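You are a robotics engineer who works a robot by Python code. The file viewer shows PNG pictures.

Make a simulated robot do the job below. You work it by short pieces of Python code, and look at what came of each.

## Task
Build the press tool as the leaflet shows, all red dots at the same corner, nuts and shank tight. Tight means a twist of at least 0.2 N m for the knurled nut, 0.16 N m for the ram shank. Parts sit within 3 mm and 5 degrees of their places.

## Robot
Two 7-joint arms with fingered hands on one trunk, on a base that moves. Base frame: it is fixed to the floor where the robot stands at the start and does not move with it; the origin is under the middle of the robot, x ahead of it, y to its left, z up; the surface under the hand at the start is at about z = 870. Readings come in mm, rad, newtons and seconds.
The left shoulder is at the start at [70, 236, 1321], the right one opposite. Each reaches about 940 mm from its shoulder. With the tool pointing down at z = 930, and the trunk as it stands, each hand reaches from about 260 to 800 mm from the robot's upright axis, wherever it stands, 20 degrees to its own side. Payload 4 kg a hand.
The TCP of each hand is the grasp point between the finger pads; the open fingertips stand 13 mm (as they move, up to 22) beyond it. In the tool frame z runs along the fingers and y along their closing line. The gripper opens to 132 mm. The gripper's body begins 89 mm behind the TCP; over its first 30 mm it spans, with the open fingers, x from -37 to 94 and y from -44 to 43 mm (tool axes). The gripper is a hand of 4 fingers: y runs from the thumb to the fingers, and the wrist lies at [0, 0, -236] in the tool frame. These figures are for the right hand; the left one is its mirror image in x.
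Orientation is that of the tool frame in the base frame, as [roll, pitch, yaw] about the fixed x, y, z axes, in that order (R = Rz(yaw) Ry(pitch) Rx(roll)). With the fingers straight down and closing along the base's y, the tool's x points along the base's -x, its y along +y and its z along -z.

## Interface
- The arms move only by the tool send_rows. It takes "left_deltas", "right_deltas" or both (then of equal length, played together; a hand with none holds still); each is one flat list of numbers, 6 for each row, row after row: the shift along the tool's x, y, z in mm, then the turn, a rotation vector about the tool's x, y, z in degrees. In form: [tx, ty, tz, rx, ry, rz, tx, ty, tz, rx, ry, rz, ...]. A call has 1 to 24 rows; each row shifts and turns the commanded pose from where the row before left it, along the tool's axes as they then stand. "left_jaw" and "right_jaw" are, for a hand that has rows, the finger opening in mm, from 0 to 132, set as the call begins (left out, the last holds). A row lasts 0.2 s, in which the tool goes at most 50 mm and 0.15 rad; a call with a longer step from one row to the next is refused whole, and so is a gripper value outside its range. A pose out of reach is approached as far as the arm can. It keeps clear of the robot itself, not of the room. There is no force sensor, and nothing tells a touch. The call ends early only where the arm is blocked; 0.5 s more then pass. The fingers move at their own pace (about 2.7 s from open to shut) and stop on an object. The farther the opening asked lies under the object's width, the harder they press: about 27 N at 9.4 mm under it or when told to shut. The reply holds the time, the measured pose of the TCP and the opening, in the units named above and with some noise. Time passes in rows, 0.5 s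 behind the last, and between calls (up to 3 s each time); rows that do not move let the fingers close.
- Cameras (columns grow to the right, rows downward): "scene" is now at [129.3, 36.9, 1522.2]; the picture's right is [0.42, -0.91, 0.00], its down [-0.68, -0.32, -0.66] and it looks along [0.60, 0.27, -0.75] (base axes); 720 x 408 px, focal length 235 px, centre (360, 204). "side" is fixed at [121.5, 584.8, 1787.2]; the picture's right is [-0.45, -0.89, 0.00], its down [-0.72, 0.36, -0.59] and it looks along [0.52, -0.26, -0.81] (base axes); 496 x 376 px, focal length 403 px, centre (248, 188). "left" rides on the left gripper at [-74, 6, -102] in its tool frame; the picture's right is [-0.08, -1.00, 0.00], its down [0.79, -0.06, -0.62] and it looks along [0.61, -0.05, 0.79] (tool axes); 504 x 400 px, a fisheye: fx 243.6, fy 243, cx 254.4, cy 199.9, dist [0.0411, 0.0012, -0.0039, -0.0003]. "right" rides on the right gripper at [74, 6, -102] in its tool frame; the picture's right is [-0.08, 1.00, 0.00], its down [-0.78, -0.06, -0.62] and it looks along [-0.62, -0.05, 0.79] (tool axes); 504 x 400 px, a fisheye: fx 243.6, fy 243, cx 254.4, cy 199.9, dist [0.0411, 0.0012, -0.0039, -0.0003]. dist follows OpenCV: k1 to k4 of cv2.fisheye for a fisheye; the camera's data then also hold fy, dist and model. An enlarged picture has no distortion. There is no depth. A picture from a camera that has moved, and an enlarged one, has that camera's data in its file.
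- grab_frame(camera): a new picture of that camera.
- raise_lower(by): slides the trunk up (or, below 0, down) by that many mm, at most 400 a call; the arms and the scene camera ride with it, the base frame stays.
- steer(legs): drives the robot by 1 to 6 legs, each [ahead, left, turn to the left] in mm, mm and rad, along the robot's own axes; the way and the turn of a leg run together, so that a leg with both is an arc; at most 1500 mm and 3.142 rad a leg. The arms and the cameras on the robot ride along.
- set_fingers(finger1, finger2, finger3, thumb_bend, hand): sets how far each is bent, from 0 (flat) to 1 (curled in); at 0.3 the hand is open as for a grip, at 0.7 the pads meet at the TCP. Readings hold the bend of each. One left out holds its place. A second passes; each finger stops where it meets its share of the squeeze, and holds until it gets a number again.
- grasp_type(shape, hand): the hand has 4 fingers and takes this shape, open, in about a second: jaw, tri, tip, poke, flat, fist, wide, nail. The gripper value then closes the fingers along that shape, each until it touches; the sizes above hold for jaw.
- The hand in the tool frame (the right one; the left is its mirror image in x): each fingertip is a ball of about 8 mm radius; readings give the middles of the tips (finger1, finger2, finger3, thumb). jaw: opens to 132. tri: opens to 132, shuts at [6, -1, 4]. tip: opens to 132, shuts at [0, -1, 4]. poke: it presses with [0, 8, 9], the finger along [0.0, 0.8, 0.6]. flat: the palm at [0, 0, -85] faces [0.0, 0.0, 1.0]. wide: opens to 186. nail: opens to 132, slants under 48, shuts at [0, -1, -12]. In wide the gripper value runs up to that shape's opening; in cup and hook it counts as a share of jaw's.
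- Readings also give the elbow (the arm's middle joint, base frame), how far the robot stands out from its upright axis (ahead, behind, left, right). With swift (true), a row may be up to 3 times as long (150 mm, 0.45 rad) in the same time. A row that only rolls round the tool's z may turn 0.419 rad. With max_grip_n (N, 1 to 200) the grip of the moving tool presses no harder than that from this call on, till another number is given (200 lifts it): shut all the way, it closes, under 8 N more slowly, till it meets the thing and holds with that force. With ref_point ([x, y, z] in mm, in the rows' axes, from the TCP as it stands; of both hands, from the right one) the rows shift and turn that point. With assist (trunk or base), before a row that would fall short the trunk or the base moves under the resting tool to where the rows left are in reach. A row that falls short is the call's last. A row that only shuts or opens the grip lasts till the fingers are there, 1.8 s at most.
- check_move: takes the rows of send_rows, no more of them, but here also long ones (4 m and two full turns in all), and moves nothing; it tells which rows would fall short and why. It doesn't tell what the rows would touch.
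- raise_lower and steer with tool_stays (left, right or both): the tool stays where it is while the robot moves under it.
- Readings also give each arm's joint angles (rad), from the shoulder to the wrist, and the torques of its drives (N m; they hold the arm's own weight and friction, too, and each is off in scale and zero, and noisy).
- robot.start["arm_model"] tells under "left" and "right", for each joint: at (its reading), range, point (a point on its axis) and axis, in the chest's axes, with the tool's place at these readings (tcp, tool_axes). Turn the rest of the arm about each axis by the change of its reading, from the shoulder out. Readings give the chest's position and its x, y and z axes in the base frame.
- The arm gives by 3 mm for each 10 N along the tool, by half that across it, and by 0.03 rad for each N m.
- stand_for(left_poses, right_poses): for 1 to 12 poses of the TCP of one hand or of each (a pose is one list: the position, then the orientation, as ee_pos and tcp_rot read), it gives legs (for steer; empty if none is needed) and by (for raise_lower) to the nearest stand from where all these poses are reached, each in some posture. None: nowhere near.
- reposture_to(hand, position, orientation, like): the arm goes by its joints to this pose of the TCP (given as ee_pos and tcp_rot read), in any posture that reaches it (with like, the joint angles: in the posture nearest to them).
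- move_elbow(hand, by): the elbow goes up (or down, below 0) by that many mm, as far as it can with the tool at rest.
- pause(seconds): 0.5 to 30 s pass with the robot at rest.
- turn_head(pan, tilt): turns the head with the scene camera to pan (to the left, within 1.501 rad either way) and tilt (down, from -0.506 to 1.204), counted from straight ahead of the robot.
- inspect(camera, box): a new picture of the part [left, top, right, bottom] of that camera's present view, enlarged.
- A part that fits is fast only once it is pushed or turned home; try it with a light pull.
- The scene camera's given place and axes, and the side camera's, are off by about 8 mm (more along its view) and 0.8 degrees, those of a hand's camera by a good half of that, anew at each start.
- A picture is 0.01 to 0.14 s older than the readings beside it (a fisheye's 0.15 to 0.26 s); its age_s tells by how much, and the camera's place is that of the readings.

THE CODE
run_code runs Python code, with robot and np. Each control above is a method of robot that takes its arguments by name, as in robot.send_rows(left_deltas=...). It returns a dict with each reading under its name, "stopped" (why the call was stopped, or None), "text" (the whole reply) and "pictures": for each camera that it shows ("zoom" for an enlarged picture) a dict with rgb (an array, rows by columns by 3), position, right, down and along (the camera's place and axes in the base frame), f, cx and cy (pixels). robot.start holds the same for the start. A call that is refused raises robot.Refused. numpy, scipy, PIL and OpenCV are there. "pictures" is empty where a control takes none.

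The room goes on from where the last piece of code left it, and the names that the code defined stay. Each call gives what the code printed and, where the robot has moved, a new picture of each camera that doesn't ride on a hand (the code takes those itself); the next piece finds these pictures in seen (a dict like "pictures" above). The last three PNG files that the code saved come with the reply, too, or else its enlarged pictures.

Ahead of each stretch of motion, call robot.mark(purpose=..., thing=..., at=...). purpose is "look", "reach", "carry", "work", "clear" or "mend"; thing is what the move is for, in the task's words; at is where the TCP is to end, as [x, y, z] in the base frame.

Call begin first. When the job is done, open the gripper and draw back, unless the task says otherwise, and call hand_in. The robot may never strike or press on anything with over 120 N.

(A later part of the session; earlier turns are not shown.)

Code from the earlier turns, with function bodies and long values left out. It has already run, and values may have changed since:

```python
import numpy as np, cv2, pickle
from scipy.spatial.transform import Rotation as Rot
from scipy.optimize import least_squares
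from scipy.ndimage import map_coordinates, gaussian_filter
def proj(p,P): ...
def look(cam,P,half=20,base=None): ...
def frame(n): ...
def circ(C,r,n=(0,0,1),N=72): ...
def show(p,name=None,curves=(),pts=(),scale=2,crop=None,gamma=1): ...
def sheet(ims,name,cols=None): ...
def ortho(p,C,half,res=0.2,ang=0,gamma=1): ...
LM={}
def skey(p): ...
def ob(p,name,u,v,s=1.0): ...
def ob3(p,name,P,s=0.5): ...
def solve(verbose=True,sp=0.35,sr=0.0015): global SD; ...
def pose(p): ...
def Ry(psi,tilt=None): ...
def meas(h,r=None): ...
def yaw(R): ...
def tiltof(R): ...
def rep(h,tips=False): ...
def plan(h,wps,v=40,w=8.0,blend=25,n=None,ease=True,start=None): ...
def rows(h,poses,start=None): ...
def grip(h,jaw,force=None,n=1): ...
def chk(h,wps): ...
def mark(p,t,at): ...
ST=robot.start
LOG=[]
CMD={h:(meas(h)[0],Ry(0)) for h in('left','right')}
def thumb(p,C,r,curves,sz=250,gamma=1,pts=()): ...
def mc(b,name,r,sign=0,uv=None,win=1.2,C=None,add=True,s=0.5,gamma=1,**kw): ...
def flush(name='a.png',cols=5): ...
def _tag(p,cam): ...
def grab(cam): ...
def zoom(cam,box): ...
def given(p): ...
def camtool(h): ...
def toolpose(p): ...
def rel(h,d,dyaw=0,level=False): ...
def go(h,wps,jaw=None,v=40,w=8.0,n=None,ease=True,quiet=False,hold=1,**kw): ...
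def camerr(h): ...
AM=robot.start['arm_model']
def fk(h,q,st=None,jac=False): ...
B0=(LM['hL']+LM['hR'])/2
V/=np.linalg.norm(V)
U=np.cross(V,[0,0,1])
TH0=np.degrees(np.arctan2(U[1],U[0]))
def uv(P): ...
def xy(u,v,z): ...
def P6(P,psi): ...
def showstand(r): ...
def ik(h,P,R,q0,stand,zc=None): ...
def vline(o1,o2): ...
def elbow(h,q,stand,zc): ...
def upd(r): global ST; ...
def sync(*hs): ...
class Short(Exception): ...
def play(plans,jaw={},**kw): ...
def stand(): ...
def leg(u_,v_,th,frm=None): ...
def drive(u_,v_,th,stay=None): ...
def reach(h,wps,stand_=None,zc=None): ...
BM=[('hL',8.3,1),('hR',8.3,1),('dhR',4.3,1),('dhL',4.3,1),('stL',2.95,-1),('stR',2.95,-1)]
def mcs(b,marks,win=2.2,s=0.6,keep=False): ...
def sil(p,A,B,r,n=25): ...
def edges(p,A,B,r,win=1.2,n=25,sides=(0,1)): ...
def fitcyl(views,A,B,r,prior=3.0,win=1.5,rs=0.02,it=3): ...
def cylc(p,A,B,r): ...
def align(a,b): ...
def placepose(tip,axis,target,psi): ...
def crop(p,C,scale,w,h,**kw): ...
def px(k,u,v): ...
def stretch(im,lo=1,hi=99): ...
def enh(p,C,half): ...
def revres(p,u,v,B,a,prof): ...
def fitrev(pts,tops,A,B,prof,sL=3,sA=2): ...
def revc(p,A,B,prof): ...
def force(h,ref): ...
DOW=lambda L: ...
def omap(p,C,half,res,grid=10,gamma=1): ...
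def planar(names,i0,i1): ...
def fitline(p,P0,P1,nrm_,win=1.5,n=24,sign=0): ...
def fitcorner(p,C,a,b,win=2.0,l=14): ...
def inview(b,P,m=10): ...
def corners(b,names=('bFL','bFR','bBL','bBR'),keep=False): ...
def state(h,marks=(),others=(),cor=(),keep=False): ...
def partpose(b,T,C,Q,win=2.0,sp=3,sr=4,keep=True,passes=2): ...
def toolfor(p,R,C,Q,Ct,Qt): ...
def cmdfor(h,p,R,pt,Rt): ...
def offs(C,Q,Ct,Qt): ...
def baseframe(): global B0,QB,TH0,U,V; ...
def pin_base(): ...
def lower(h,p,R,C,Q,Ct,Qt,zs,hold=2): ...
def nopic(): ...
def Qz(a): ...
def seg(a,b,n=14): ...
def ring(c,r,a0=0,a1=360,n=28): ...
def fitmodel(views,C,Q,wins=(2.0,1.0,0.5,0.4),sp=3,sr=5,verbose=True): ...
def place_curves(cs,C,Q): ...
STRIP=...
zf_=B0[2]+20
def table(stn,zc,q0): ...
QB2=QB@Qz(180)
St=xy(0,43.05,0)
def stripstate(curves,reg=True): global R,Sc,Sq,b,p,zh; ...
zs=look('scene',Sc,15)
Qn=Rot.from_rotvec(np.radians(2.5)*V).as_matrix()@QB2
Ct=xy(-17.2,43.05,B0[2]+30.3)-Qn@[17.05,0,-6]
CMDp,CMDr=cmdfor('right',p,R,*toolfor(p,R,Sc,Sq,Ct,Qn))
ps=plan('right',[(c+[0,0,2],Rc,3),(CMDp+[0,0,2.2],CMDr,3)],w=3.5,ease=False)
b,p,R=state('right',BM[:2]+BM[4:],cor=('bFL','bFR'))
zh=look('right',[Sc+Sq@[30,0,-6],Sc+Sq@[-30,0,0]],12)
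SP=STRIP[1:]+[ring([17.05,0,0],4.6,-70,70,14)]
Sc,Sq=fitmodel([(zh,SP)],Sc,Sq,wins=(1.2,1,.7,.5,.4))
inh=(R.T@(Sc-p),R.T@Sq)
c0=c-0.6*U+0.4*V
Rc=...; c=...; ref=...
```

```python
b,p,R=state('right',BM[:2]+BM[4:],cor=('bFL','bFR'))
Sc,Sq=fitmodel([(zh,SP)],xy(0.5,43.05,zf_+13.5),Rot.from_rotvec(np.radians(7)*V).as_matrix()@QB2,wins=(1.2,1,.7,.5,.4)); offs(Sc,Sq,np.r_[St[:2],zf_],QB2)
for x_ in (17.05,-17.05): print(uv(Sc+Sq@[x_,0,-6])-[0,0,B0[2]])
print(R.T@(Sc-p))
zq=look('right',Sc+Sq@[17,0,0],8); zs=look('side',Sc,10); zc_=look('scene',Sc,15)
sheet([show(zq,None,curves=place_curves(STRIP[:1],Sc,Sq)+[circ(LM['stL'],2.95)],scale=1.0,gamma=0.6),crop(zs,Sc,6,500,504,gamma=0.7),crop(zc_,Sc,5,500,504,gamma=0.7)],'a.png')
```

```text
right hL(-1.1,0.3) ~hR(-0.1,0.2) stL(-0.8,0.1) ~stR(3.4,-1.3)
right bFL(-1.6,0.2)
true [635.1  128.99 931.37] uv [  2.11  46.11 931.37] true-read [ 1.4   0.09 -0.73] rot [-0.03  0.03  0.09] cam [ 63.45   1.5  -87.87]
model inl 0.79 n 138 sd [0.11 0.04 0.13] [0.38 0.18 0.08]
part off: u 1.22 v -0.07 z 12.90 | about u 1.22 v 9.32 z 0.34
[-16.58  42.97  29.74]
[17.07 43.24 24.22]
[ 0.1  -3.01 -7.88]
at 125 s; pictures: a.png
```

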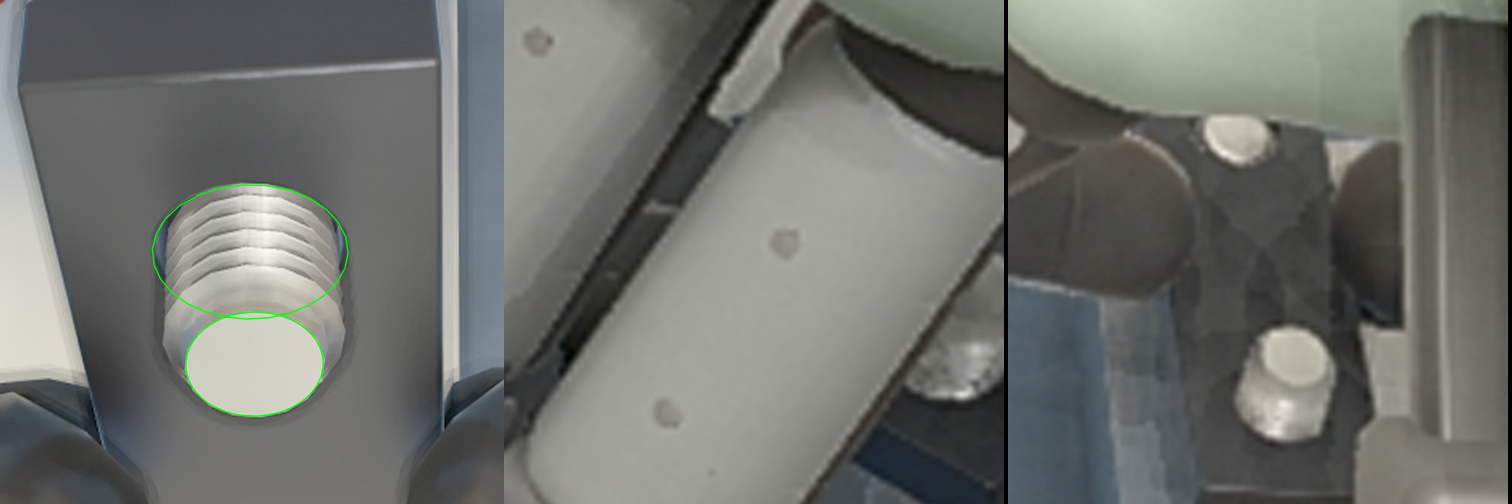

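```python
mark('mend','guide strip',xy(0,43,927))
Qn=Rot.from_rotvec(np.radians(3.5)*V).as_matrix()@QB2
Ct=xy(-17.9,43.05,B0[2]+30.6)-Qn@[17.05,0,-6]
c,Rc=CMD['right']; Cp,Cr=cmdfor('right',p,R,*toolfor(p,R,Sc,Sq,Ct,Qn)); Cp=Cp+[0,0,2.2]
inh=(R.T@(Sc-p),R.T@Sq); ref=LOG[-2]
ps=plan('right',[(c+[0,0,2]-0.4*U,Rc,3),(Cp,Cr,3)],w=3.5,ease=False)+[(Cp+[0,0,dz],Cr) for dz in (0,-1,-2.2,-3.5,-3.5)]
play({'right':ps}); rep('right'); print(force('right',ref))
b,p,R=state('right',BM[:2]+BM[4:],cor=('bFL','bFR'))
Sc,Sq=p+R@inh[0],R@inh[1]; zh=look('right',[Sc+Sq@[30,0,-6],Sc+Sq@[-30,0,0]],12)
Sc,Sq=fitmodel([(zh,SP)],Sc,Sq,wins=(1.2,1,.7,.5,.4)); offs(Sc,Sq,np.r_[St[:2],zf_],QB2)
for x_ in (17.05,-17.05): print(uv(Sc+Sq@[x_,0,-6])-[0,0,B0[2]])
show(zh,'a.png',curves=place_curves(STRIP,Sc,Sq),scale=1.0,gamma=0.7,crop=(100,0,400,504))
```

```text
right t 126.5 pos [633.5 128.3 933.1] yaw 17.82 tilt [  2.99 -11.62] | meas-cmd [-0.3  -0.78  1.81] [-0.12 -0.3  -0.07] | w 11.3 q [ 1.7   1.49 -2.03  2.37 -1.33 -0.44  1.55]
[-2.22 -0.21 -3.28]
right hL(-0.5,-0.0) ~hR(-0.1,-0.3) stL(-0.4,-0.0) ~stR(-1.1,-2.9)
right bFL(-0.8,-0.1)
true [634.13 128.41 932.91] uv [  1.    45.86 932.91] true-read [ 0.63  0.11 -0.19] rot [-0.05  0.05  0.15] cam [ 63.43   1.49 -87.86]
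model inl 0.80 n 135 sd [0.12 0.04 0.12] [0.37 0.17 0.09]
part off: u -0.53 v -0.22 z 14.33 | about u -0.22 v 6.25 z -0.41
[-18.14  42.94  30.22]
[15.76 42.68 26.52]
at 127 s; pictures: scene, side, a.png
```

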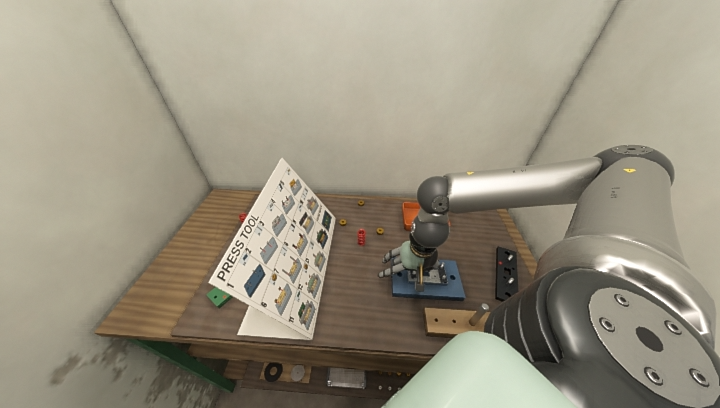

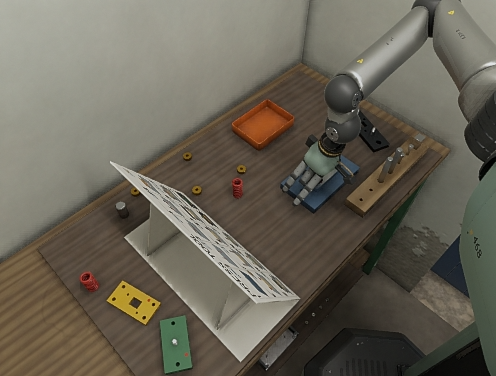

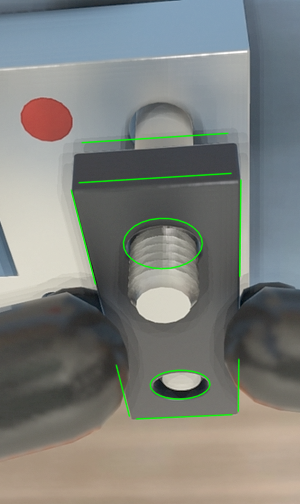

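```python
def multifit(zh,curves,inits):
    out=[]
    for C,Q in inits:
        C,Q=fitmodel([(zh,curves)],C,Q,wins=(1.0,.7,.5,.4),verbose=False)
        img=gaussian_filter(zh['rgb'].astype(np.float32),(1,1,0)); G=np.sqrt((np.gradient(img,axis=0)**2+np.gradient(img,axis=1)**2).sum(-1))
        q=proj(zh,C+np.concatenate(curves)@Q.T); sc=np.minimum(map_coordinates(G,[q[:,1]-.5,q[:,0]-.5],order=1),6).mean(); out.append((sc,C,Q))
    out.sort(key=lambda t:-t[0]); print('scores',[round(float(o[0]),2) for o in out]); return out[0][1:]
Sc,Sq=multifit(zh,SP,[(xy(u_,43,zf_+z_),Rot.from_rotvec(np.radians(a_)*V).as_matrix()@QB2) for u_,z_,a_ in [(0,13.5,9),(1,13,9),(0,14,10),(.5,14.5,6),(0,13,12)]])
offs(Sc,Sq,np.r_[St[:2],zf_],QB2)
for x_ in (17.05,-17.05): print(uv(Sc+Sq@[x_,0,-6])-[0,0,B0[2]])
zq=look('right',Sc+Sq@[20,0,-8],14); zc_=look('scene',Sc,15)
sheet([show(zh,None,curves=place_curves(STRIP,Sc,Sq),scale=1.2,gamma=0.7,crop=(120,60,480,560)),show(zq,None,curves=[circ(LM['stL']-[0,0,k],4.0) for k in (14.8,)],scale=1.0,gamma=0.6),crop(zc_,Sc,5,500,504,gamma=0.7)],'a.png')
```

```text
scores [5.55, 4.13, 4.1, 4.1, 3.98]
part off: u 1.03 v -0.23 z 13.73 | about u -0.55 v 7.03 z -0.38
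[-16.62  42.89  29.86]
[17.22 42.65 25.69]
at 127 s; pictures: a.png
```

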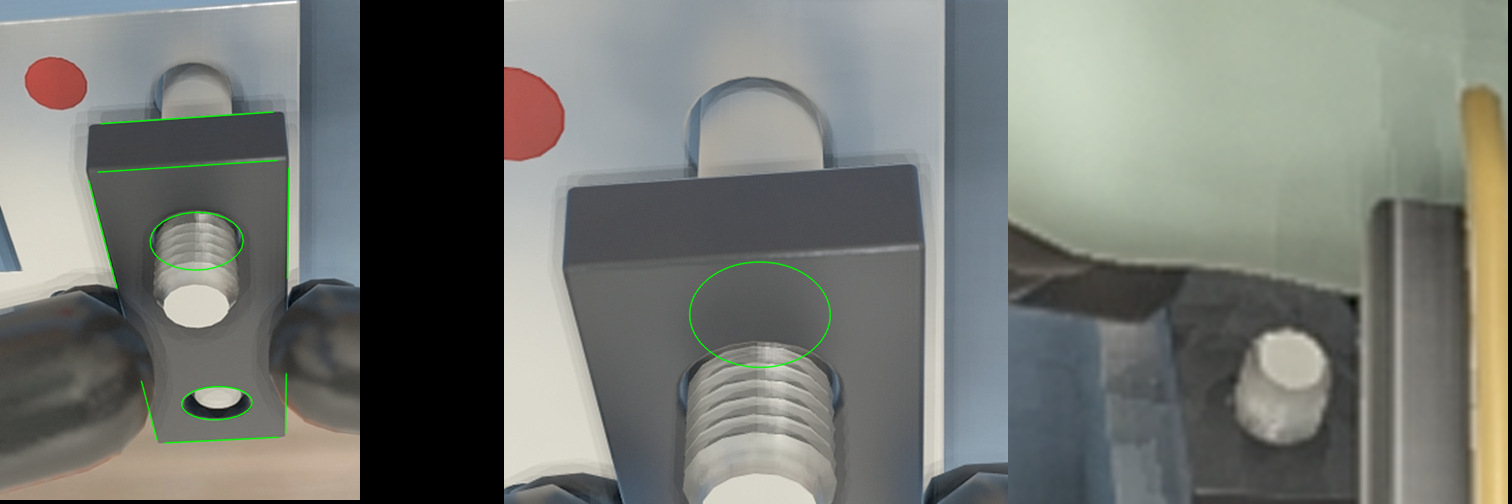

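```python
inh=(R.T@(Sc-p),R.T@Sq); c,Rc=CMD['right']; ref=LOG[-1]
Qn=Rot.from_rotvec(np.radians(3.0)*V).as_matrix()@QB2
pt,Rt=toolfor(p,R,Sc,Sq,Sc+[0,0,3.5],Qn); Cp,Cr=cmdfor('right',p,R,pt,Rt); Cp=Cp+[0,0,1.5]+0.8*U
ps=plan('right',[(c+[0,0,3]+0.5*U,Rc,3),(Cp,Cr,3)],w=3.5,ease=False); play({'right':ps+ps[-1:]*2}); rep('right',True); print(force('right',ref))
def refit():
    global b,p,R,Sc,Sq,zh
    b,p,R=state('right',BM[:2]+BM[4:],cor=('bFL','bFR'))
    Sc,Sq=p+R@inh[0],R@inh[1]; zh=look('right',[Sc+Sq@[30,0,-6],Sc+Sq@[-30,0,0]],12)
    Sc,Sq=multifit(zh,SP,[(Sc+du*U+[0,0,dz],Rot.from_rotvec(np.radians(a_)*V).as_matrix()@Sq) for du,dz,a_ in [(0,0,0),(-1.2,0,0),(1.2,0,0),(0,0,-3),(0,0,3),(1,.5,5),(-1,-.5,-3)]])
    offs(Sc,Sq,np.r_[St[:2],zf_],QB2)
    print([uv(Sc+Sq@[x_,0,-6])-[0,0,B0[2]] for x_ in (17.05,-17.05)],R.T@(Sc-p))
    show(zh,'a.png',curves=place_curves(STRIP,Sc,Sq),scale=1.0,gamma=0.7,crop=(100,50,400,450))
refit()
```

```text
right t 128.2 pos [634.  127.5 937.4] yaw 18.26 tilt [  5.04 -15.17] | meas-cmd [-1.   -2.04  1.06] [ 0.05 -0.22  0.02] | w 11.2 q [ 1.68  1.51 -2.03  2.42 -1.33 -0.53  1.57]
  tips [[22.6, 89.3, -1.7], [0.0, 11.8, -11.3], [-22.9, 77.0, 2.3], [-0.4, -18.1, -13.6]] bend [0.14, 0.73, 0.26, 0.54]
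[3.62 0.9  1.44]
right hL(-0.7,-0.9) ~hR(0.0,-2.1) stL(-0.4,-1.2) stR(0.9,-2.1)
right bFL(-1.3,-1.1)
true [635.18 128.79 936.69] uv [  2.12  45.9  936.69] true-read [ 1.18  1.29 -0.71] rot [-0.11  0.02  0.13] cam [ 63.38   1.52 -87.83]
scores [5.53, 5.53, 5.53, 4.75, 4.74, 4.71, 4.37]
part off: u 1.46 v -0.23 z 17.25 | about u -0.02 v 1.68 z 0.13
[array([-15.76,  42.78,  31.75]), array([18.33, 42.86, 30.75])] [-1.22 -3.08 -6.75]
at 128 s; pictures: scene, side, a.png
```

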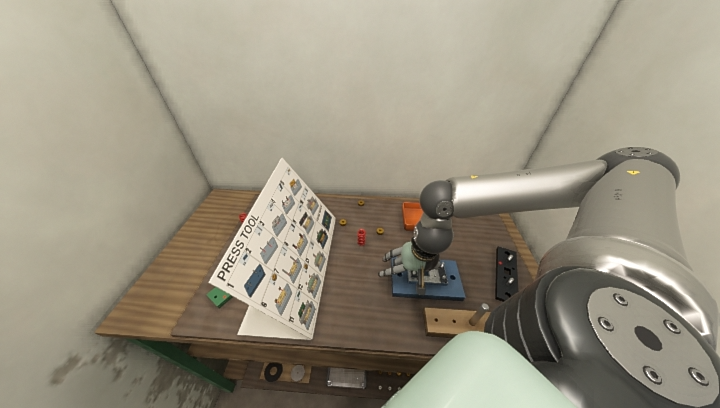

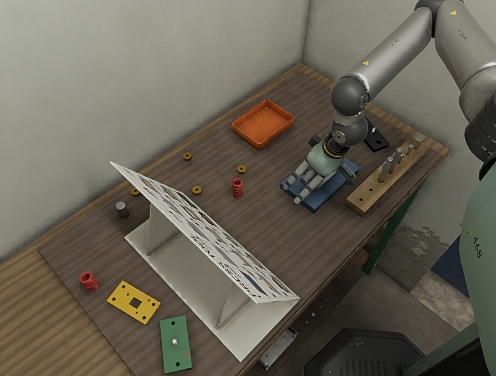

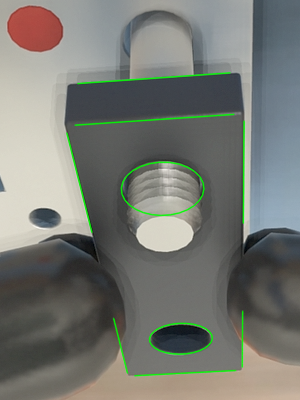

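```python
inh=(R.T@(Sc-p),R.T@Sq); c,Rc=CMD['right']; c0=c-1.7*U+0.25*V
play({'right':[((c+c0)/2,Rc),(c0,Rc),(c0,Rc),(c0,Rc)]}); refit()
e=uv(Sc+Sq@[17.05,0,-6])[:2]-[-17.2,43.05]; print(e)
if np.abs(e).max()<0.45:
    inh=(R.T@(Sc-p),R.T@Sq); c,Rc=CMD['right']; ref=LOG[-1]
    play({'right':[(c+[0,0,dz],Rc) for dz in (-1.2,-2.6,-4,-5.5,-5.5)]}); rep('right'); print(force('right',ref)); refit()
```

```text
right hL(-0.6,-0.5) ~hR(0.1,-3.1) stL(0.0,-1.0) stR(1.8,-2.9)
right bFL(-1.7,-0.6)
true [635.32 128.65 935.93] uv [  2.21  45.72 935.93] true-read [ 1.62  1.35 -1.37] rot [-0.1  -0.01  0.17] cam [ 63.32   1.54 -87.77]
scores [5.5, 5.49, 4.59, 4.59, 4.39, 4.36, 4.08]
part off: u 1.03 v -0.45 z 16.15 | about u -0.20 v 3.13 z -0.46
[array([-16.32,  42.72,  31.09]), array([17.72, 42.44, 29.23])] [-0.63 -3.12 -6.56]
[ 0.88 -0.33]
at 130 s; pictures: scene, side, a.png
```

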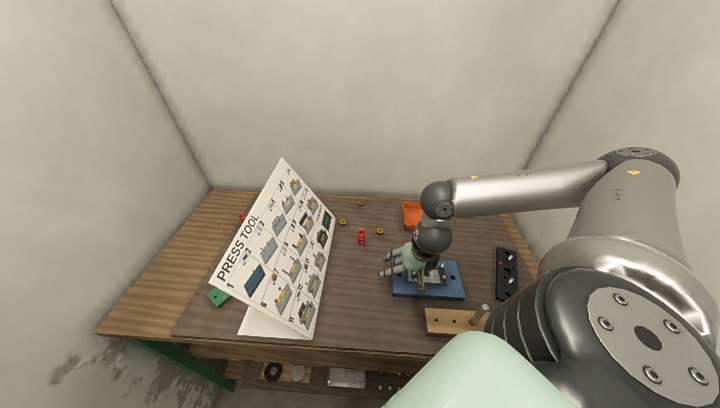

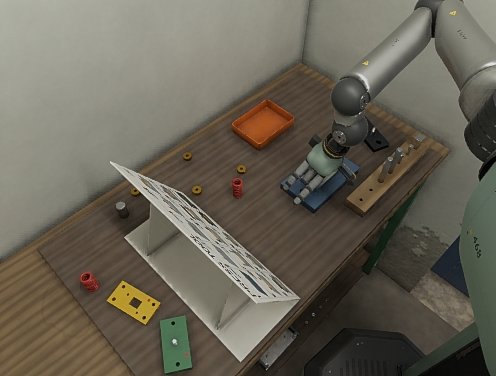

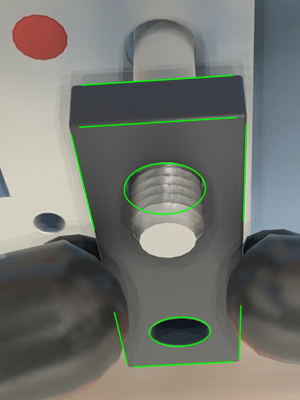

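```python
inh=(R.T@(Sc-p),R.T@Sq); c,Rc=CMD['right']; c0=c-1.2*U+0.5*V+[0,0,0.6]; ref=LOG[-1]
play({'right':[(c0,Rc),(c0,Rc),(c0,Rc)]}); rep('right'); print(force('right',ref)); refit()
e=uv(Sc+Sq@[17.05,0,-6])[:2]-[-17.2,43.05]; print(e)
if np.abs(e).max()<0.5:
    inh=(R.T@(Sc-p),R.T@Sq); c,Rc=CMD['right']; ref=LOG[-1]
    play({'right':[(c+[0,0,dz],Rc) for dz in (-1.2,-2.6,-4,-5.5,-5.5)]}); rep('right'); print(force('right',ref)); refit()
```

```text
right t 130.3 pos [633.3 128.  935.8] yaw 18.29 tilt [  4.93 -15.21] | meas-cmd [ 1.29 -1.35 -1.14] [-0.06 -0.26  0.04] | w 10.9 q [ 1.68  1.5  -2.03  2.43 -1.34 -0.53  1.58]
[-1.22  3.15 -3.19]
right hL(-0.7,-0.8) ~hR(-1.5,0.0) stL(-1.1,-0.7) stR(-2.5,0.6)
right bFL(-0.3,-0.6)
true [633.41 128.37 936.57] uv [  0.31  46.04 936.57] true-read [0.11 0.37 0.77] rot [-0.02  0.11  0.13] cam [ 63.32   1.57 -87.8 ]
scores [5.62, 5.6, 4.74, 3.79, 3.48, 3.27, 3.23]
part off: u 0.45 v -0.14 z 16.78 | about u 0.16 v -0.06 z -0.08
[array([-16.59,  42.95,  30.76]), array([17.51, 42.9 , 30.8 ])] [-1.89 -3.14 -6.19]
[ 0.61 -0.1 ]
at 130 s; pictures: scene, side, a.png
```

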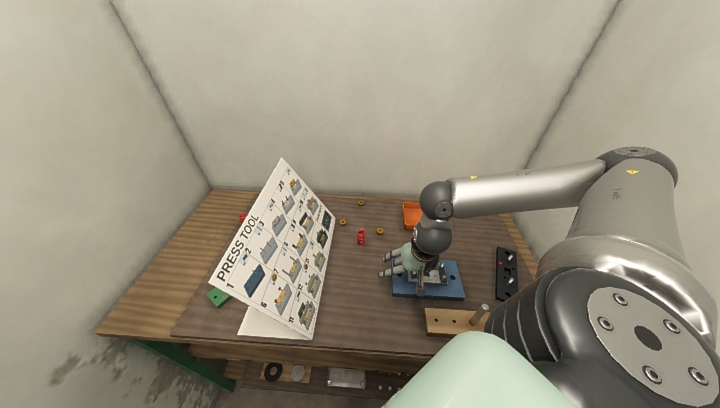

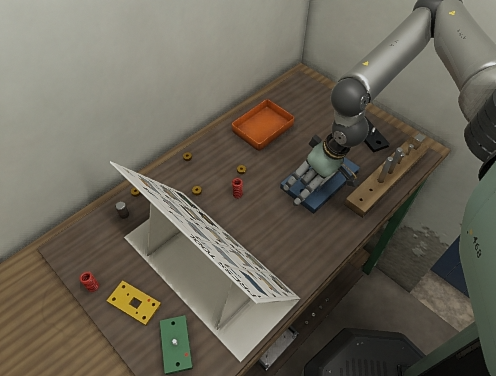

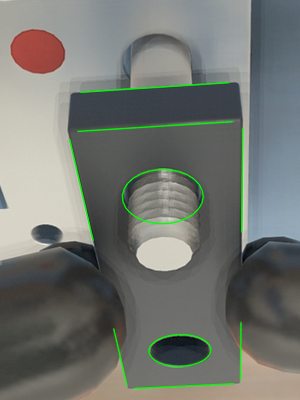

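```python
mark('work','guide strip',xy(0,43,930))
inh=(R.T@(Sc-p),R.T@Sq); c,Rc=CMD['right']; ref=LOG[-1]
ps=[(c,Rc)]*2
for k in range(1,11):
    a_=np.pi+k*2*np.pi/8; rr=1.1*min(1,k/2)*(1 if k<9 else (10-k)/2)
    ps.append((c+0.3*U+rr*(np.cos(a_)*U+np.sin(a_)*V)+[0,0,-min(k*0.55,4.2)],Rc))
play({'right':ps+ps[-1:]*2},{'right':0},max_grip_n=16); rep('right',True); print(force('right',ref)); refit()
```

```text
right t 133.2 pos [632.9 127.5 934.2] yaw 18.26 tilt [  5.04 -15.17] | meas-cmd [ 0.61 -1.95  1.46] [ 0.05 -0.22  0.02] | w 8.5 q [ 1.67  1.5  -2.03  2.42 -1.32 -0.54  1.58]
  tips [[22.5, 83.7, 2.7], [0.0, 11.8, -11.3], [-22.3, 76.7, 3.3], [0.7, -16.4, -10.8]] bend [0.18, 0.73, 0.27, 0.55]
[-0.2  -3.2   1.25]
right hL(0.2,-0.3) ~hR(0.8,-1.9) stL(0.6,-0.5) ~stR(0.0,-0.3)
right bFL(-0.4,-0.3)
true [633.22 128.19 933.53] uv [  0.08  45.94 933.53] true-read [ 0.32  0.69 -0.67] rot [-0.13 -0.01  0.09] cam [ 63.3    1.58 -87.77]
scores [5.18, 5.18, 5.18, 4.84, 4.63, 4.62, 4.5]
part off: u 0.32 v -0.21 z 13.11 | about u 3.86 v -0.45 z 0.81
[array([-16.69,  43.  ,  26.98]), array([17.41, 43.48, 27.26])] [-1.82 -3.11 -5.55]
at 133 s; pictures: scene, side, a.png
```

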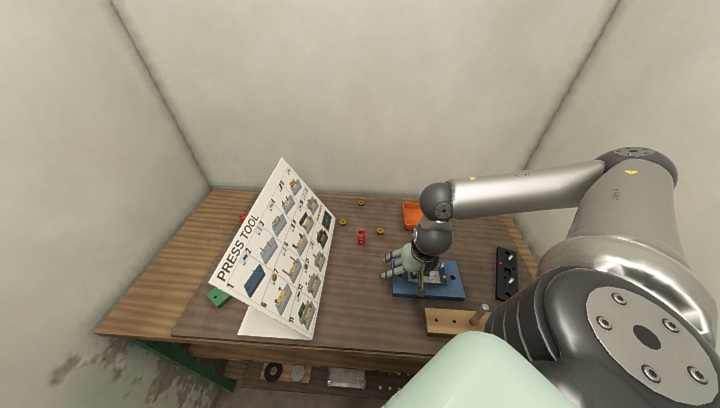

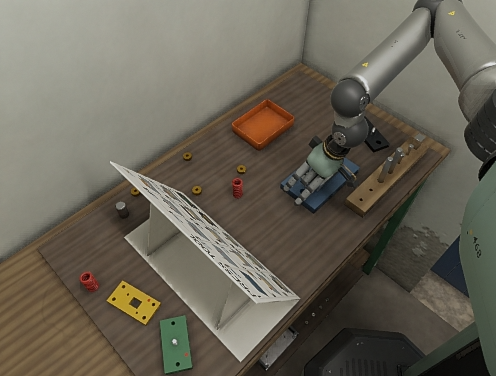

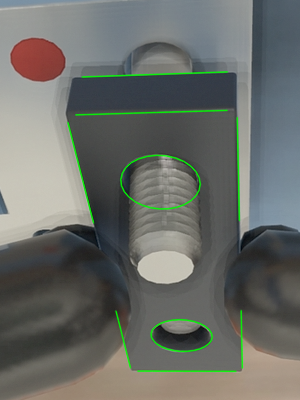

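```python
mark('carry','guide strip',xy(0,43,922))
inh=(R.T@(Sc-p),R.T@Sq)
lower('right',p,R,Sc,Sq,xy(0.3,43.05,0),Rot.from_rotvec(np.radians(1)*U).as_matrix()@QB2,[zf_+o for o in (11.5,9,6,3.5,1.5)],hold=1); refit()
```

```text
right t 134.5 pos [632.8 127.9 921.6] yaw 17.49 tilt [  1.85 -15.66] | meas-cmd [ 0.5  -1.46  0.62] [-0.09 -0.21  0.05] | w 8.6 q [ 1.73  1.41 -2.15  2.38 -1.33 -0.55  1.65]
force [1.19 2.44 1.21]
right hL(-1.3,-1.1) ~hR(-2.3,-0.4) stL(-2.2,-0.7) ~stR(1.6,0.6)
right bFL(-0.6,-1.0)
true [633.23 128.32 922.61] uv [  0.12  46.05 922.61] true-read [0.43 0.42 1.01] rot [-0.11  0.24  0.07] cam [ 63.28   1.58 -87.8 ]
scores [5.05, 4.96, 4.93, 4.91, 4.23, 4.21, 3.96]
part off: u 0.23 v 0.21 z 2.33 | about u 1.76 v 1.08 z -0.41
[array([-16.93,  43.56,  16.66]), array([17.16, 43.33, 16.01])] [-1.66 -3.1  -5.59]
at 135 s; pictures: scene, side, a.png
```

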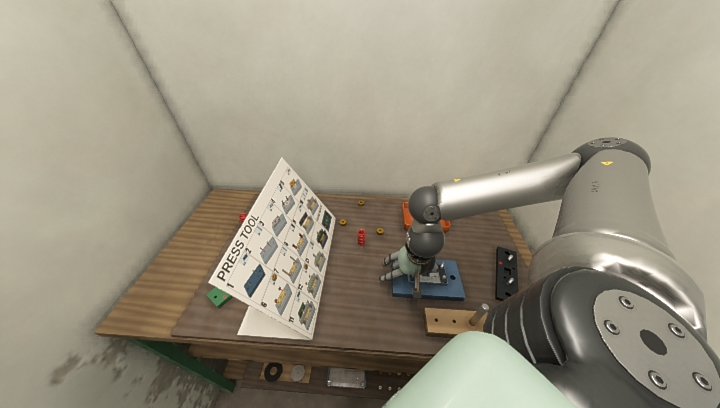

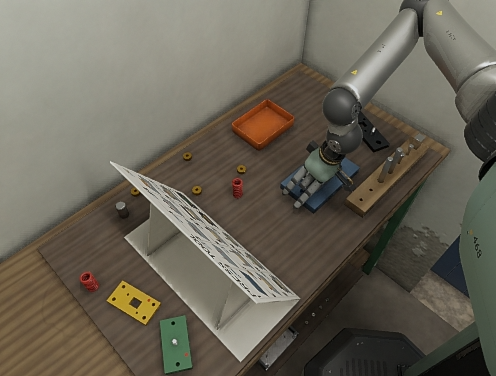

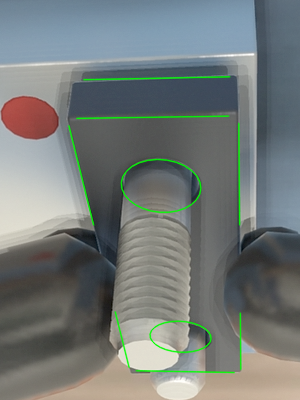

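```python
mark('clear','guide strip',xy(-20,43,1010))
sync('right'); c,Rc=CMD['right']
ps=[(c,Rc)]+plan('right',[(c+[0,0,32],None,15),(xy(0,40,990),TH0,25)])
play({'right':ps},{'right':30},max_grip_n=200); rep('right')
b=grab('right'); show(b,'a.png',scale=1.3,gamma=0.8,crop=(100,50,560,400))
def track(h,wps,stn,zc,q):
    for P,o in wps:
        q,e=ik(h,P,Ry(o),q,stn,zc); print('  ',uv(P).round(),q,'%.1f'%e,elbow(h,q,stn,zc).round())
    return q
path=[(xy(74,582,897),TH0+106),(xy(70,570,1050),TH0+100),(xy(60,530,1190),TH0+90),(xy(50,400,1190),TH0+60),(xy(30,200,1080),TH0+30),(xy(0,0,975),TH0),(xy(17,-43,935),TH0),(xy(0,-78,1050),TH0),(xy(177,136,895),TH0),(xy(210,275,895),TH0-60),(xy(173,628,935),TH0),(xy(-67,572,900),TH0+60)]
for stn,zc in [((-530,215,-28),1322),((-530,215,-28),1390)]:
    print(stn,zc,'normal'); track('left',path,stn,zc,np.array([1.9,1.6,-2.2,1.6,-1.2,0,0]))
print('flipped'); track('left',path,(-530,215,-28),1322,np.array([0.1,2.0,-0.5,1.6,-0.6,0.3,0]))
```

```text
STOPPED: None [('right hand out of reach, approached as far as the arm can', 'row 7 (row 7: joint 3, 5 at its end (1 is at the shoulder); short by 5.0 mm and 0.035 rad)')]
right t 137.8 pos [634.8 124.  984.6] yaw 18.01 tilt [ 0.12 -1.77] | meas-cmd [-0.19  1.47 -5.4 ] [ 0.12 -1.77 -0.08] | w 29.2 q [ 2.42  1.51 -2.53  2.31 -1.46 -0.08  1.47]
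  tips [[22.4, 103.7, -13.1], [0.0, 23.6, -10.4], [-22.8, 102.0, -12.0], [0.2, -24.5, -12.4]] bend [0.01, 0.66, 0.01, 0.5]
Traceback (most recent call last):
  File "code85", line 5, in <module>
    play({'right':ps},{'right':30},max_grip_n=200); rep('right')
    ~~~~^^^^^^^^^^^^^^^^^^^^^^^^^^^^^^^^^^^^^^^^^^
Short
at 138 s; pictures: scene, side
```

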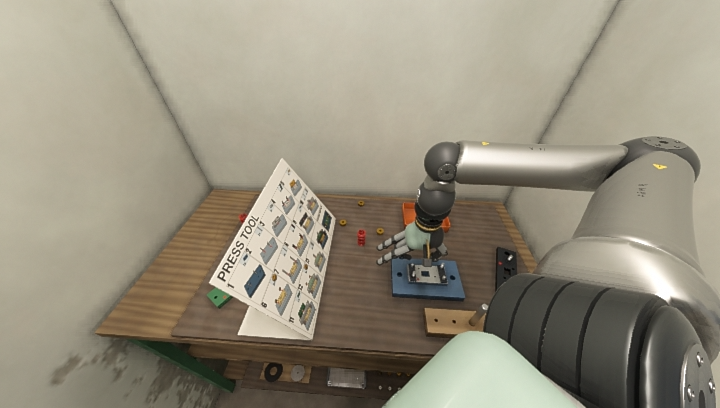

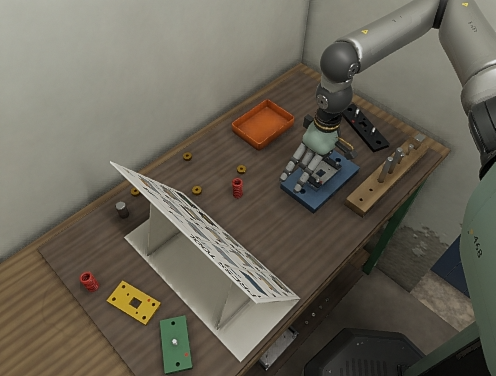

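```python
b=grab('right'); zq=look('right',B0+[0,0,20],70); show(zq,'a.png',scale=1.3,gamma=0.8,crop=(0,150,655,520))
def track(h,wps,stn,zc,q):
    for P,o in wps:
        q,e=ik(h,P,Ry(o),q,stn,zc); print('  ',uv(P).round(),q,'%.1f'%e,elbow(h,q,stn,zc).round())
    return q
path=[(xy(74,582,897),TH0+106),(xy(70,570,1050),TH0+100),(xy(60,530,1190),TH0+90),(xy(50,400,1190),TH0+60),(xy(30,200,1080),TH0+30),(xy(0,0,975),TH0),(xy(17,-43,935),TH0),(xy(0,-78,1050),TH0),(xy(177,136,895),TH0),(xy(210,275,895),TH0-60),(xy(173,628,935),TH0),(xy(-67,572,900),TH0+60)]
for stn,zc in [((-530,215,-28),1322),((-530,215,-28),1390)]:
    print(stn,zc,'normal'); track('left',path,stn,zc,np.array([1.9,1.6,-2.2,1.6,-1.2,0,0]))
print('flipped'); track('left',path,(-530,215,-28),1322,np.array([0.1,2.0,-0.5,1.6,-0.6,0.3,0]))
```

```text
(-530, 215, -28) 1322 normal
   [ 74. 582. 897.] [ 1.87  1.57 -2.23  1.59 -1.21 -0.   -0.78] 0.0 [-170.  683. 1311.]
   [  70.  570. 1050.] [ 0.25  1.79 -0.35  1.74 -1.45  0.19 -0.79] 0.0 [-188.  685. 1392.]
   [  60.  530. 1190.] [ 0.09  2.13 -0.09  1.8  -1.45  0.55 -0.87] 0.0 [-208.  643. 1507.]
   [  50.  400. 1190.] [-0.17  2.28  0.21  1.96 -1.25  0.63 -0.97] 0.0 [-176.  586. 1544.]
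   [  30.  200. 1080.] [-0.77  2.55  0.64  1.95 -0.96  0.45 -0.94] 0.0 [ -77.  442. 1518.]
   [  0.   0. 975.] [-1.13  2.55  0.88  1.92 -0.72  0.13 -1.34] 93.4 [ -30.  412. 1432.]
   [ 17. -43. 935.] [-1.13  2.55  0.79  1.91 -0.54  0.08 -1.37] 136.2 [ -29.  414. 1429.]
   [   0.  -78. 1050.] [-1.13  2.55  1.07  1.88 -0.77  0.18 -1.31] 122.3 [ -31.  410. 1437.]
   [177. 136. 895.] [-1.13  2.55  0.49  1.61 -0.49  0.23 -1.63] 82.4 [ -27.  420. 1423.]
   [210. 275. 895.] [-1.13  2.55  0.28  1.46 -0.45  0.39 -2.79] 38.8 [ -27.  426. 1419.]
   [173. 628. 935.] [-0.92  2.05  0.03  1.21 -0.74  0.57 -2.51] 0.0 [ -86.  592. 1395.]
   [-67. 572. 900.] [-0.22  2.11 -0.83  2.14 -0.42  0.01 -1.22] 0.0 [-165.  638. 1471.]
(-530, 215, -28) 1390 normal
   [ 74. 582. 897.] [ 1.72  1.45 -2.37  1.51 -0.93  0.06 -0.74] 0.0 [-141.  661. 1377.]
   [  70.  570. 1050.] [ 0.89  1.63 -1.01  1.7  -1.45  0.02 -0.83] 0.0 [-183.  690. 1399.]
   [  60.  530. 1190.] [ 0.1   1.96 -0.12  1.85 -1.45  0.37 -0.83] 0.0 [-192.  666. 1521.]
   [  50.  400. 1190.] [-0.29  2.17  0.21  2.02 -1.19  0.46 -0.92] 0.0 [-151.  598. 1575.]
   [  30.  200. 1080.] [-0.93  2.55  0.63  1.94 -0.9   0.31 -0.93] 0.0 [ -52.  430. 1548.]
   [  0.   0. 975.] [-1.13  2.55  0.71  1.95 -0.52  0.06 -1.37] 120.9 [ -28.  415. 1495.]
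   [ 17. -43. 935.] [-1.13  2.55  0.65  1.94 -0.4   0.03 -1.4 ] 169.6 [ -28.  416. 1494.]
   [   0.  -78. 1050.] [-1.13  2.55  0.91  1.92 -0.61  0.11 -1.33] 140.5 [ -30.  412. 1500.]
   [177. 136. 895.] [-1.13  2.55  0.37  1.67 -0.33  0.14 -1.6 ] 122.7 [ -27.  423. 1488.]
   [210. 275. 895.] [-1.13  2.55  0.16  1.56 -0.26  0.24 -2.73] 81.7 [ -27.  429. 1485.]
   [173. 628. 935.] [-1.13  2.15 -0.1   1.19 -0.31  0.58 -2.23] 4.9 [ -61.  563. 1441.]
   [-67. 572. 900.] [-0.67  2.06 -0.6   2.02 -0.23 -0.06 -1.18] 0.0 [-113.  616. 1489.]
flipped
   [ 74. 582. 897.] [ 0.13  1.57 -0.49  1.59 -1.22 -0.01 -0.79] 0.0 [-171.  683. 1309.]
   [  70.  570. 1050.] [ 0.25  1.79 -0.35  1.74 -1.44  0.2  -0.79] 0.0 [-188.  685. 1392.]
   [  60.  530. 1190.] [ 0.09  2.13 -0.09  1.8  -1.45  0.55 -0.87] 0.0 [-208.  643. 1507.]
   [  50.  400. 1190.] [-0.17  2.28  0.21  1.96 -1.25  0.63 -0.97] 0.0 [-176.  586. 1544.]
   [  30.  200. 1080.] [-0.77  2.55  0.64  1.95 -0.96  0.45 -0.94] 0.0 [ -77.  442. 1518.]
   [  0.   0. 975.] [-1.13  2.55  0.88  1.92 -0.72  0.13 -1.34] 93.4 [ -30.  412. 1432.]
   [ 17. -43. 935.] [-1.13  2.55  0.79  1.91 -0.54  0.08 -1.37] 136.2 [ -29.  414. 1429.]
   [   0.  -78. 1050.] [-1.13  2.55  1.07  1.88 -0.77  0.18 -1.31] 122.3 [ -31.  410. 1437.]
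   [177. 136. 895.] [-1.13  2.55  0.49  1.61 -0.49  0.23 -1.63] 82.4 [ -27.  420. 1423.]
   [210. 275. 895.] [-1.13  2.55  0.28  1.46 -0.45  0.39 -2.79] 38.8 [ -27.  426. 1419.]
   [173. 628. 935.] [-0.92  2.05  0.03  1.21 -0.74  0.57 -2.51] 0.0 [ -86.  592. 1395.]
   [-67. 572. 900.] [-0.22  2.11 -0.83  2.14 -0.42  0.01 -1.22] 0.0 [-165.  638. 1471.]
at 138 s; pictures: a.png
```

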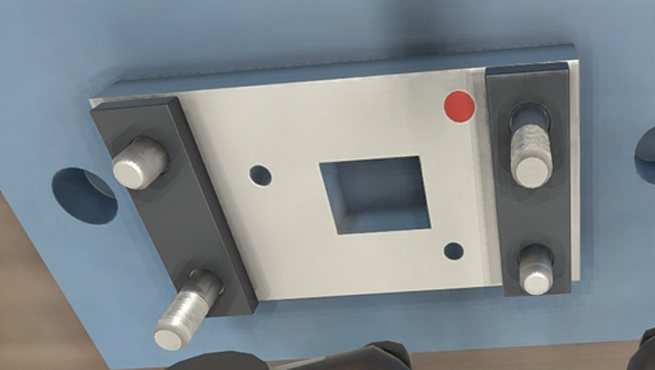

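```python
def ikn(h,P,R,q0,stand_,zc,marg=0.03):
    u_,v_,th=stand_; A=Rot.from_euler('z',TH0+th,degrees=True).as_matrix(); st={'chest axes':A.T,'chest position':xy(u_,v_,zc)}
    lo,hi=np.array(AM[h]['range']).T+np.array([[marg],[-marg]]); lo[0]=1.0; hi[2]=-1.0; lo[6]=-6;hi[6]=6
    def f(q):
        p,Q=fk(h,q,st); return np.r_[p-P,200*Rot.from_matrix(Q@R.T).as_rotvec(),0.3*(q-q0)]
    s=least_squares(f,np.clip(q0,lo+.01,hi-.01),bounds=(lo,hi),max_nfev=40); return s.x,np.linalg.norm(s.fun[:6])
def track(h,wps,stn,zc,q,v=True):
    es=[]
    for P,o in wps:
        q,e=ikn(h,P,Ry(o) if np.isscalar(o) else o,q,stn,zc); es.append(round(e))
        if v: print('  ',uv(P).round(),q,'%.1f'%e,elbow(h,q,stn,zc).round())
    return es
for stn in [(-530,215,-28),(-530,260,-28),(-540,215,-15),(-540,260,-20),(-530,300,-35)]:
    for zc in (1390,1455):
        print(stn,zc,track('left',path,stn,zc,np.array([1.9,1.3,-2.2,1.6,-1.2,0,0]),False))
nopic()
```

```text
(-530, 215, -28) 1390 [0, 2, 55, 69, 0, 0, 0, 0, 0, 0, 0, 0]
(-530, 215, -28) 1455 [0, 0, 29, 47, 0, 0, 0, 0, 0, 0, 0, 0]
(-530, 260, -28) 1390 [0, 6, 76, 0, 0, 0, 0, 0, 0, 0, 0, 0]
(-530, 260, -28) 1455 [0, 0, 35, 0, 0, 0, 0, 0, 4, 0, 0, 0]
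(-540, 215, -15) 1390 [0, 0, 0, 0, 0, 0, 10, 14, 15, 5, 0, 0]
(-540, 215, -15) 1455 [0, 0, 0, 0, 0, 0, 19, 18, 29, 19, 0, 0]
(-540, 260, -20) 1390 [0, 0, 0, 0, 0, 0, 14, 19, 15, 1, 10, 0]
(-540, 260, -20) 1455 [0, 0, 0, 0, 0, 0, 23, 23, 29, 14, 1, 0]
(-530, 300, -35) 1390 [0, 0, 51, 69, 0, 0, 0, 0, 0, 0, 0, 0]
(-530, 300, -35) 1455 [0, 0, 24, 0, 0, 0, 0, 0, 0, 0, 0, 0]
at 138 s; pictures: n.png
```

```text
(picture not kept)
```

```python
path=[(xy(74,582,897),TH0+106),(xy(90,575,1050),TH0+100),(xy(110,540,1185),TH0+90),(xy(110,420,1185),TH0+60),(xy(60,200,1080),TH0+30),(xy(0,0,975),TH0),(xy(17,-43,935),TH0),(xy(0,-78,1050),TH0),(xy(177,136,895),TH0),(xy(210,275,895),TH0-60),(xy(173,628,935),TH0),(xy(-67,572,900),TH0+60)]
stn=(-528,212,-21)
track('left',path,stn,1380,np.array([1.9,1.3,-2.2,1.6,-1.2,0,0]))
rp=[(xy(-129,-97,990),TH0-90),(xy(-129,-142,1040),TH0-90),(xy(0,78,1030),TH0),(xy(0,-78,990),TH0),(xy(34,-253,897),TH0-20),(xy(0,0,1020),TH0+90),(xy(-129,-277,945),TH0-90),(xy(-200,-150,1080),TH0)]
track('right',rp,stn,1380,np.array([1.9,0.3,-2.2,1.6,-1.2,0,1.5]))
for s_ in [stand(),(-526,175,10),stn]:
    A_=Rot.from_euler('z',TH0+s_[2],degrees=True)
    print(s_); track('left',[(xy(s_[0],s_[1],0)+A_.apply(rf),TH0+s_[2]+40) for rf in [(420,400,1230),(470,430,1230)]],s_,1380,np.array([2.3,1.0,-2.2,1.6,-1.2,0,0]))
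    track('right',[(xy(s_[0],s_[1],0)+A_.apply(rf),TH0+s_[2]+0) for rf in [(450,-230,1060),(480,-180,1060)]],s_,1380,np.array([2.0,0.6,-2.2,1.6,-1.2,0,1.5]))
nopic()
```

```text
[ 74. 582. 897.] [ 1.72  1.26 -2.36  1.47 -0.92  0.1  -0.69] 0.0 [-143.  662. 1376.]
   [  90.  575. 1050.] [ 2.07  1.34 -2.24  1.56 -1.39  0.11 -0.84] 0.0 [-168.  681. 1411.]
   [ 110.  540. 1185.] [ 2.48  1.12 -2.54  1.53 -1.44  0.35 -0.94] 19.1 [-157.  647. 1496.]
   [ 110.  420. 1185.] [ 2.39  0.91 -2.45  1.64 -1.36  0.45 -1.16] 0.0 [-124.  588. 1531.]
   [  60.  200. 1080.] [ 2.04  0.51 -2.26  1.7  -1.08  0.35 -1.11] 0.0 [ -57.  440. 1505.]
   [  0.   0. 975.] [ 1.78 -0.06 -2.29  1.29 -0.91  0.39 -1.37] 0.0 [ -77.  242. 1431.]
   [ 17. -43. 935.] [ 1.64 -0.24 -2.39  0.95 -0.88  0.51 -1.43] 0.0 [-106.  191. 1381.]
   [   0.  -78. 1050.] [ 1.85 -0.28 -2.29  0.99 -1.    0.65 -1.41] 0.0 [-124.  181. 1451.]
   [177. 136. 895.] [ 1.49  0.04 -2.49  0.65 -0.84  0.63 -1.88] 0.0 [ -60.  279. 1328.]
   [210. 275. 895.] [ 1.57  0.32 -2.54  0.84 -0.75  0.58 -3.04] 0.0 [ -34.  373. 1352.]
   [173. 628. 935.] [ 1.68  1.01 -2.44  0.96 -0.92  0.47 -2.69] 0.0 [ -89.  598. 1378.]
   [-67. 572. 900.] [ 1.76  1.63 -2.33  1.96 -1.04 -0.22 -1.46] 0.0 [-251.  730. 1358.]
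   [-129.  -97.  990.] [ 1.73  0.52 -2.03  1.86 -1.17  0.03  2.51] 0.0 [-309. -284. 1414.]
   [-129. -142. 1040.] [ 1.83  0.63 -2.02  1.87 -1.23  0.12  2.42] 0.0 [-342. -306. 1444.]
   [  -0.   78. 1030.] [ 1.83 -0.13 -2.12  1.3  -1.06  0.4   1.09] 0.0 [-212.  -88. 1452.]
   [  0. -78. 990.] [ 1.79  0.14 -2.27  1.33 -0.97  0.37  0.86] 0.0 [-237. -178. 1437.]
   [  34. -253.  897.] [ 1.48  0.11 -2.49  0.61 -0.85  0.65  0.78] 0.0 [-234. -173. 1324.]
   [   0.    0. 1020.] [ 1.99 -0.1  -2.48  1.43 -0.66  0.53 -0.35] 0.0 [-228. -100. 1498.]
   [-129. -277.  945.] [ 1.77  0.7  -2.32  1.57 -0.95  0.15  2.07] 0.0 [-362. -326. 1414.]
   [-200. -150. 1080.] [ 2.13  0.73 -2.25  2.17 -1.11  0.19  0.97] 0.0 [-398. -320. 1509.]
[-522.77  142.96   40.17]
   [-460.  720. 1230.] [ 2.72  1.03 -2.54  2.04 -1.44  0.48 -1.67] 16.8 [-730.  652. 1546.]
   [-441.  775. 1230.] [ 2.63  0.99 -2.54  1.81 -1.44  0.48 -1.85] 6.9 [-707.  660. 1547.]
   [ -31.  258. 1060.] [ 2.01  0.77 -2.17  2.1  -1.17  0.13  1.26] 0.0 [  17.   -3. 1477.]
   [ -40.  315. 1060.] [ 1.96  0.6  -2.12  1.97 -1.16  0.18  1.31] 0.0 [  12.   56. 1479.]
(-526, 175, 10)
   [-182.  642. 1230.] [ 2.72  1.03 -2.54  2.04 -1.44  0.48 -1.67] 16.8 [-449.  720. 1546.]
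   [-138.  680. 1230.] [ 2.63  0.99 -2.54  1.81 -1.44  0.48 -1.85] 6.9 [-426.  715. 1547.]
   [ -43.   27. 1060.] [ 2.01  0.77 -2.17  2.1  -1.17  0.13  1.26] 0.0 [-133. -222. 1477.]
   [ -22.   81. 1060.] [ 1.96  0.6  -2.12  1.97 -1.16  0.18  1.31] 0.0 [-107. -169. 1479.]
(-528, 212, -21)
   [   7.  435. 1230.] [ 2.72  1.03 -2.54  2.04 -1.44  0.48 -1.67] 16.8 [-182.  639. 1546.]
   [  65.  445. 1230.] [ 2.63  0.99 -2.54  1.81 -1.44  0.48 -1.85] 6.9 [-164.  623. 1547.]
   [-190. -164. 1060.] [ 2.01  0.77 -2.17  2.1  -1.17  0.13  1.26] 0.0 [-396. -331. 1477.]
   [-144. -128. 1060.] [ 1.96  0.6  -2.12  1.97 -1.16  0.18  1.31] 0.0 [-346. -299. 1479.]
at 138 s; pictures: n.png
```

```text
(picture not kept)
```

```python
Yc=xy(74,582,894)
mark('reach','stripper plate',Yc)
upd(robot.raise_lower(by=110)); sync(); print(ST['chest position'],meas('left')[0],meas('right')[0])
drive(-528,212,-21,'right'); rep('left'); rep('right'); print(uv(meas('left')[0]))
upd(robot.turn_head(pan=0.35,tilt=0.85))
nopic()
```

```text
[108.6, 56.1, 1430.4] [   0.3  560.1 1274.7] [ 634.5  123.7 1094.4]
stand [-530.21  208.4   -20.33] [('left', array([468.9, -97.8,   0.4]), array([-255.,  617., 1676.])), ('right', array([0.8, 6.2, 0.3]), array([-221., -112., 1527.]))]
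left t 148.8 pos [ 469.2  462.3 1275.1] yaw -17.80 tilt [-0.03  0.19] | meas-cmd [0. 0. 0.] [0. 0. 0.] | w 131.7 q [-0.05  2.35  0.17  2.31 -1.04  0.61 -2.41]
right t 148.8 pos [ 635.3  129.9 1094.7] yaw 18.70 tilt [ 0.19 -1.75] | meas-cmd [0. 0. 0.] [0. 0. 0.] | w 29.2 q [ 1.91 -0.05 -2.18  1.42 -0.98  0.39  1.13]
[ -52.05  414.46 1275.1 ]
at 150 s; pictures: scene, side, n.png
```

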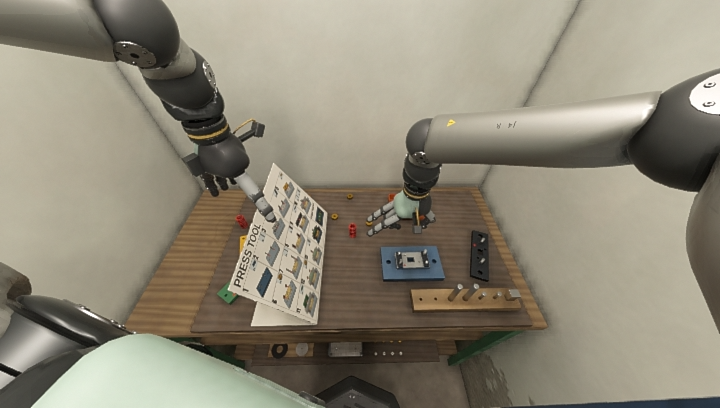

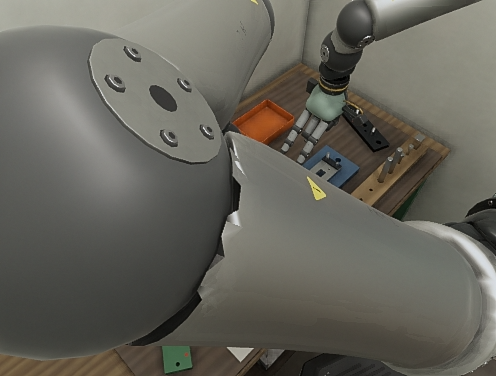

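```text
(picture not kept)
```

```python
bl=grab('left'); show(bl,'a.png',scale=1.6,gamma=0.8)
s_=stand(); zc=ST['chest position'][2]; q_now=np.array(ST['left_joint angles'])
P1=xy(0,560,1255); q1,e=ik('left',P1,Ry(TH0+30),q_now,s_,zc); print(q1,e,elbow('left',q1,s_,zc))
P2=xy(74,590,1070); q2,e=ikn('left',P2,Ry(TH0+106),np.array([1.9,1.3,-2.2,1.6,-1.2,0,0]),s_,zc); print(q2,e)
for qa in (q_now,q1):
    print()
    for t in np.linspace(0,1,9):
        q=qa+(q2-qa)*t; p_,R_=fk('left',q); print(uv(p_).round(),'tool z',(QB.T@R_[:,2]).round(2),elbow('left',q,s_,zc).round())
```

```text
[ 0.04  2.21 -0.17  1.98 -1.19  0.53 -1.82] 0.0003467524459238594 [-267.23  662.53 1633.54]
[ 1.99  1.37 -2.23  1.56 -1.32  0.08 -0.77] 0.0005273454675394646

[ -55.  414. 1276.] tool z [-0.  0. -1.] [-261.  618. 1677.]
[ -19.  478. 1281.] tool z [ 0.1  -0.1  -0.99] [-302.  669. 1642.]
[  -2.  531. 1261.] tool z [ 0.15 -0.19 -0.97] [-326.  708. 1593.]
[   7.  561. 1219.] tool z [ 0.17 -0.26 -0.95] [-331.  732. 1537.]
[  14.  568. 1167.] tool z [ 0.14 -0.31 -0.94] [-317.  742. 1486.]
[  23.  558. 1118.] tool z [ 0.09 -0.33 -0.94] [-288.  739. 1448.]
[  36.  549. 1081.] tool z [ 0.04 -0.28 -0.96] [-252.  727. 1427.]
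[  55.  554. 1062.] tool z [-0.   -0.17 -0.98] [-214.  709. 1429.]
[  81.  587. 1069.] tool z [-0. -0. -1.] [-183.  688. 1450.]

[   7.  557. 1254.] tool z [-0. -0. -1.] [-267.  663. 1634.]
[   2.  606. 1232.] tool z [ 0.04 -0.07 -1.  ] [-298.  699. 1597.]
[  -4.  630. 1194.] tool z [ 0.06 -0.15 -0.99] [-313.  724. 1551.]
[  -7.  631. 1149.] tool z [ 0.05 -0.21 -0.98] [-313.  738. 1505.]
[  -3.  616. 1107.] tool z [ 0.03 -0.25 -0.97] [-298.  741. 1465.]
[   8.  593. 1074.] tool z [-0.01 -0.26 -0.97] [-272.  735. 1437.]
[  26.  575. 1055.] tool z [-0.03 -0.22 -0.97] [-240.  722. 1424.]
[  51.  571. 1052.] tool z [-0.03 -0.13 -0.99] [-209.  706. 1429.]
[  81.  587. 1069.] tool z [-0. -0. -1.] [-183.  688. 1450.]
at 150 s; pictures: a.png
```

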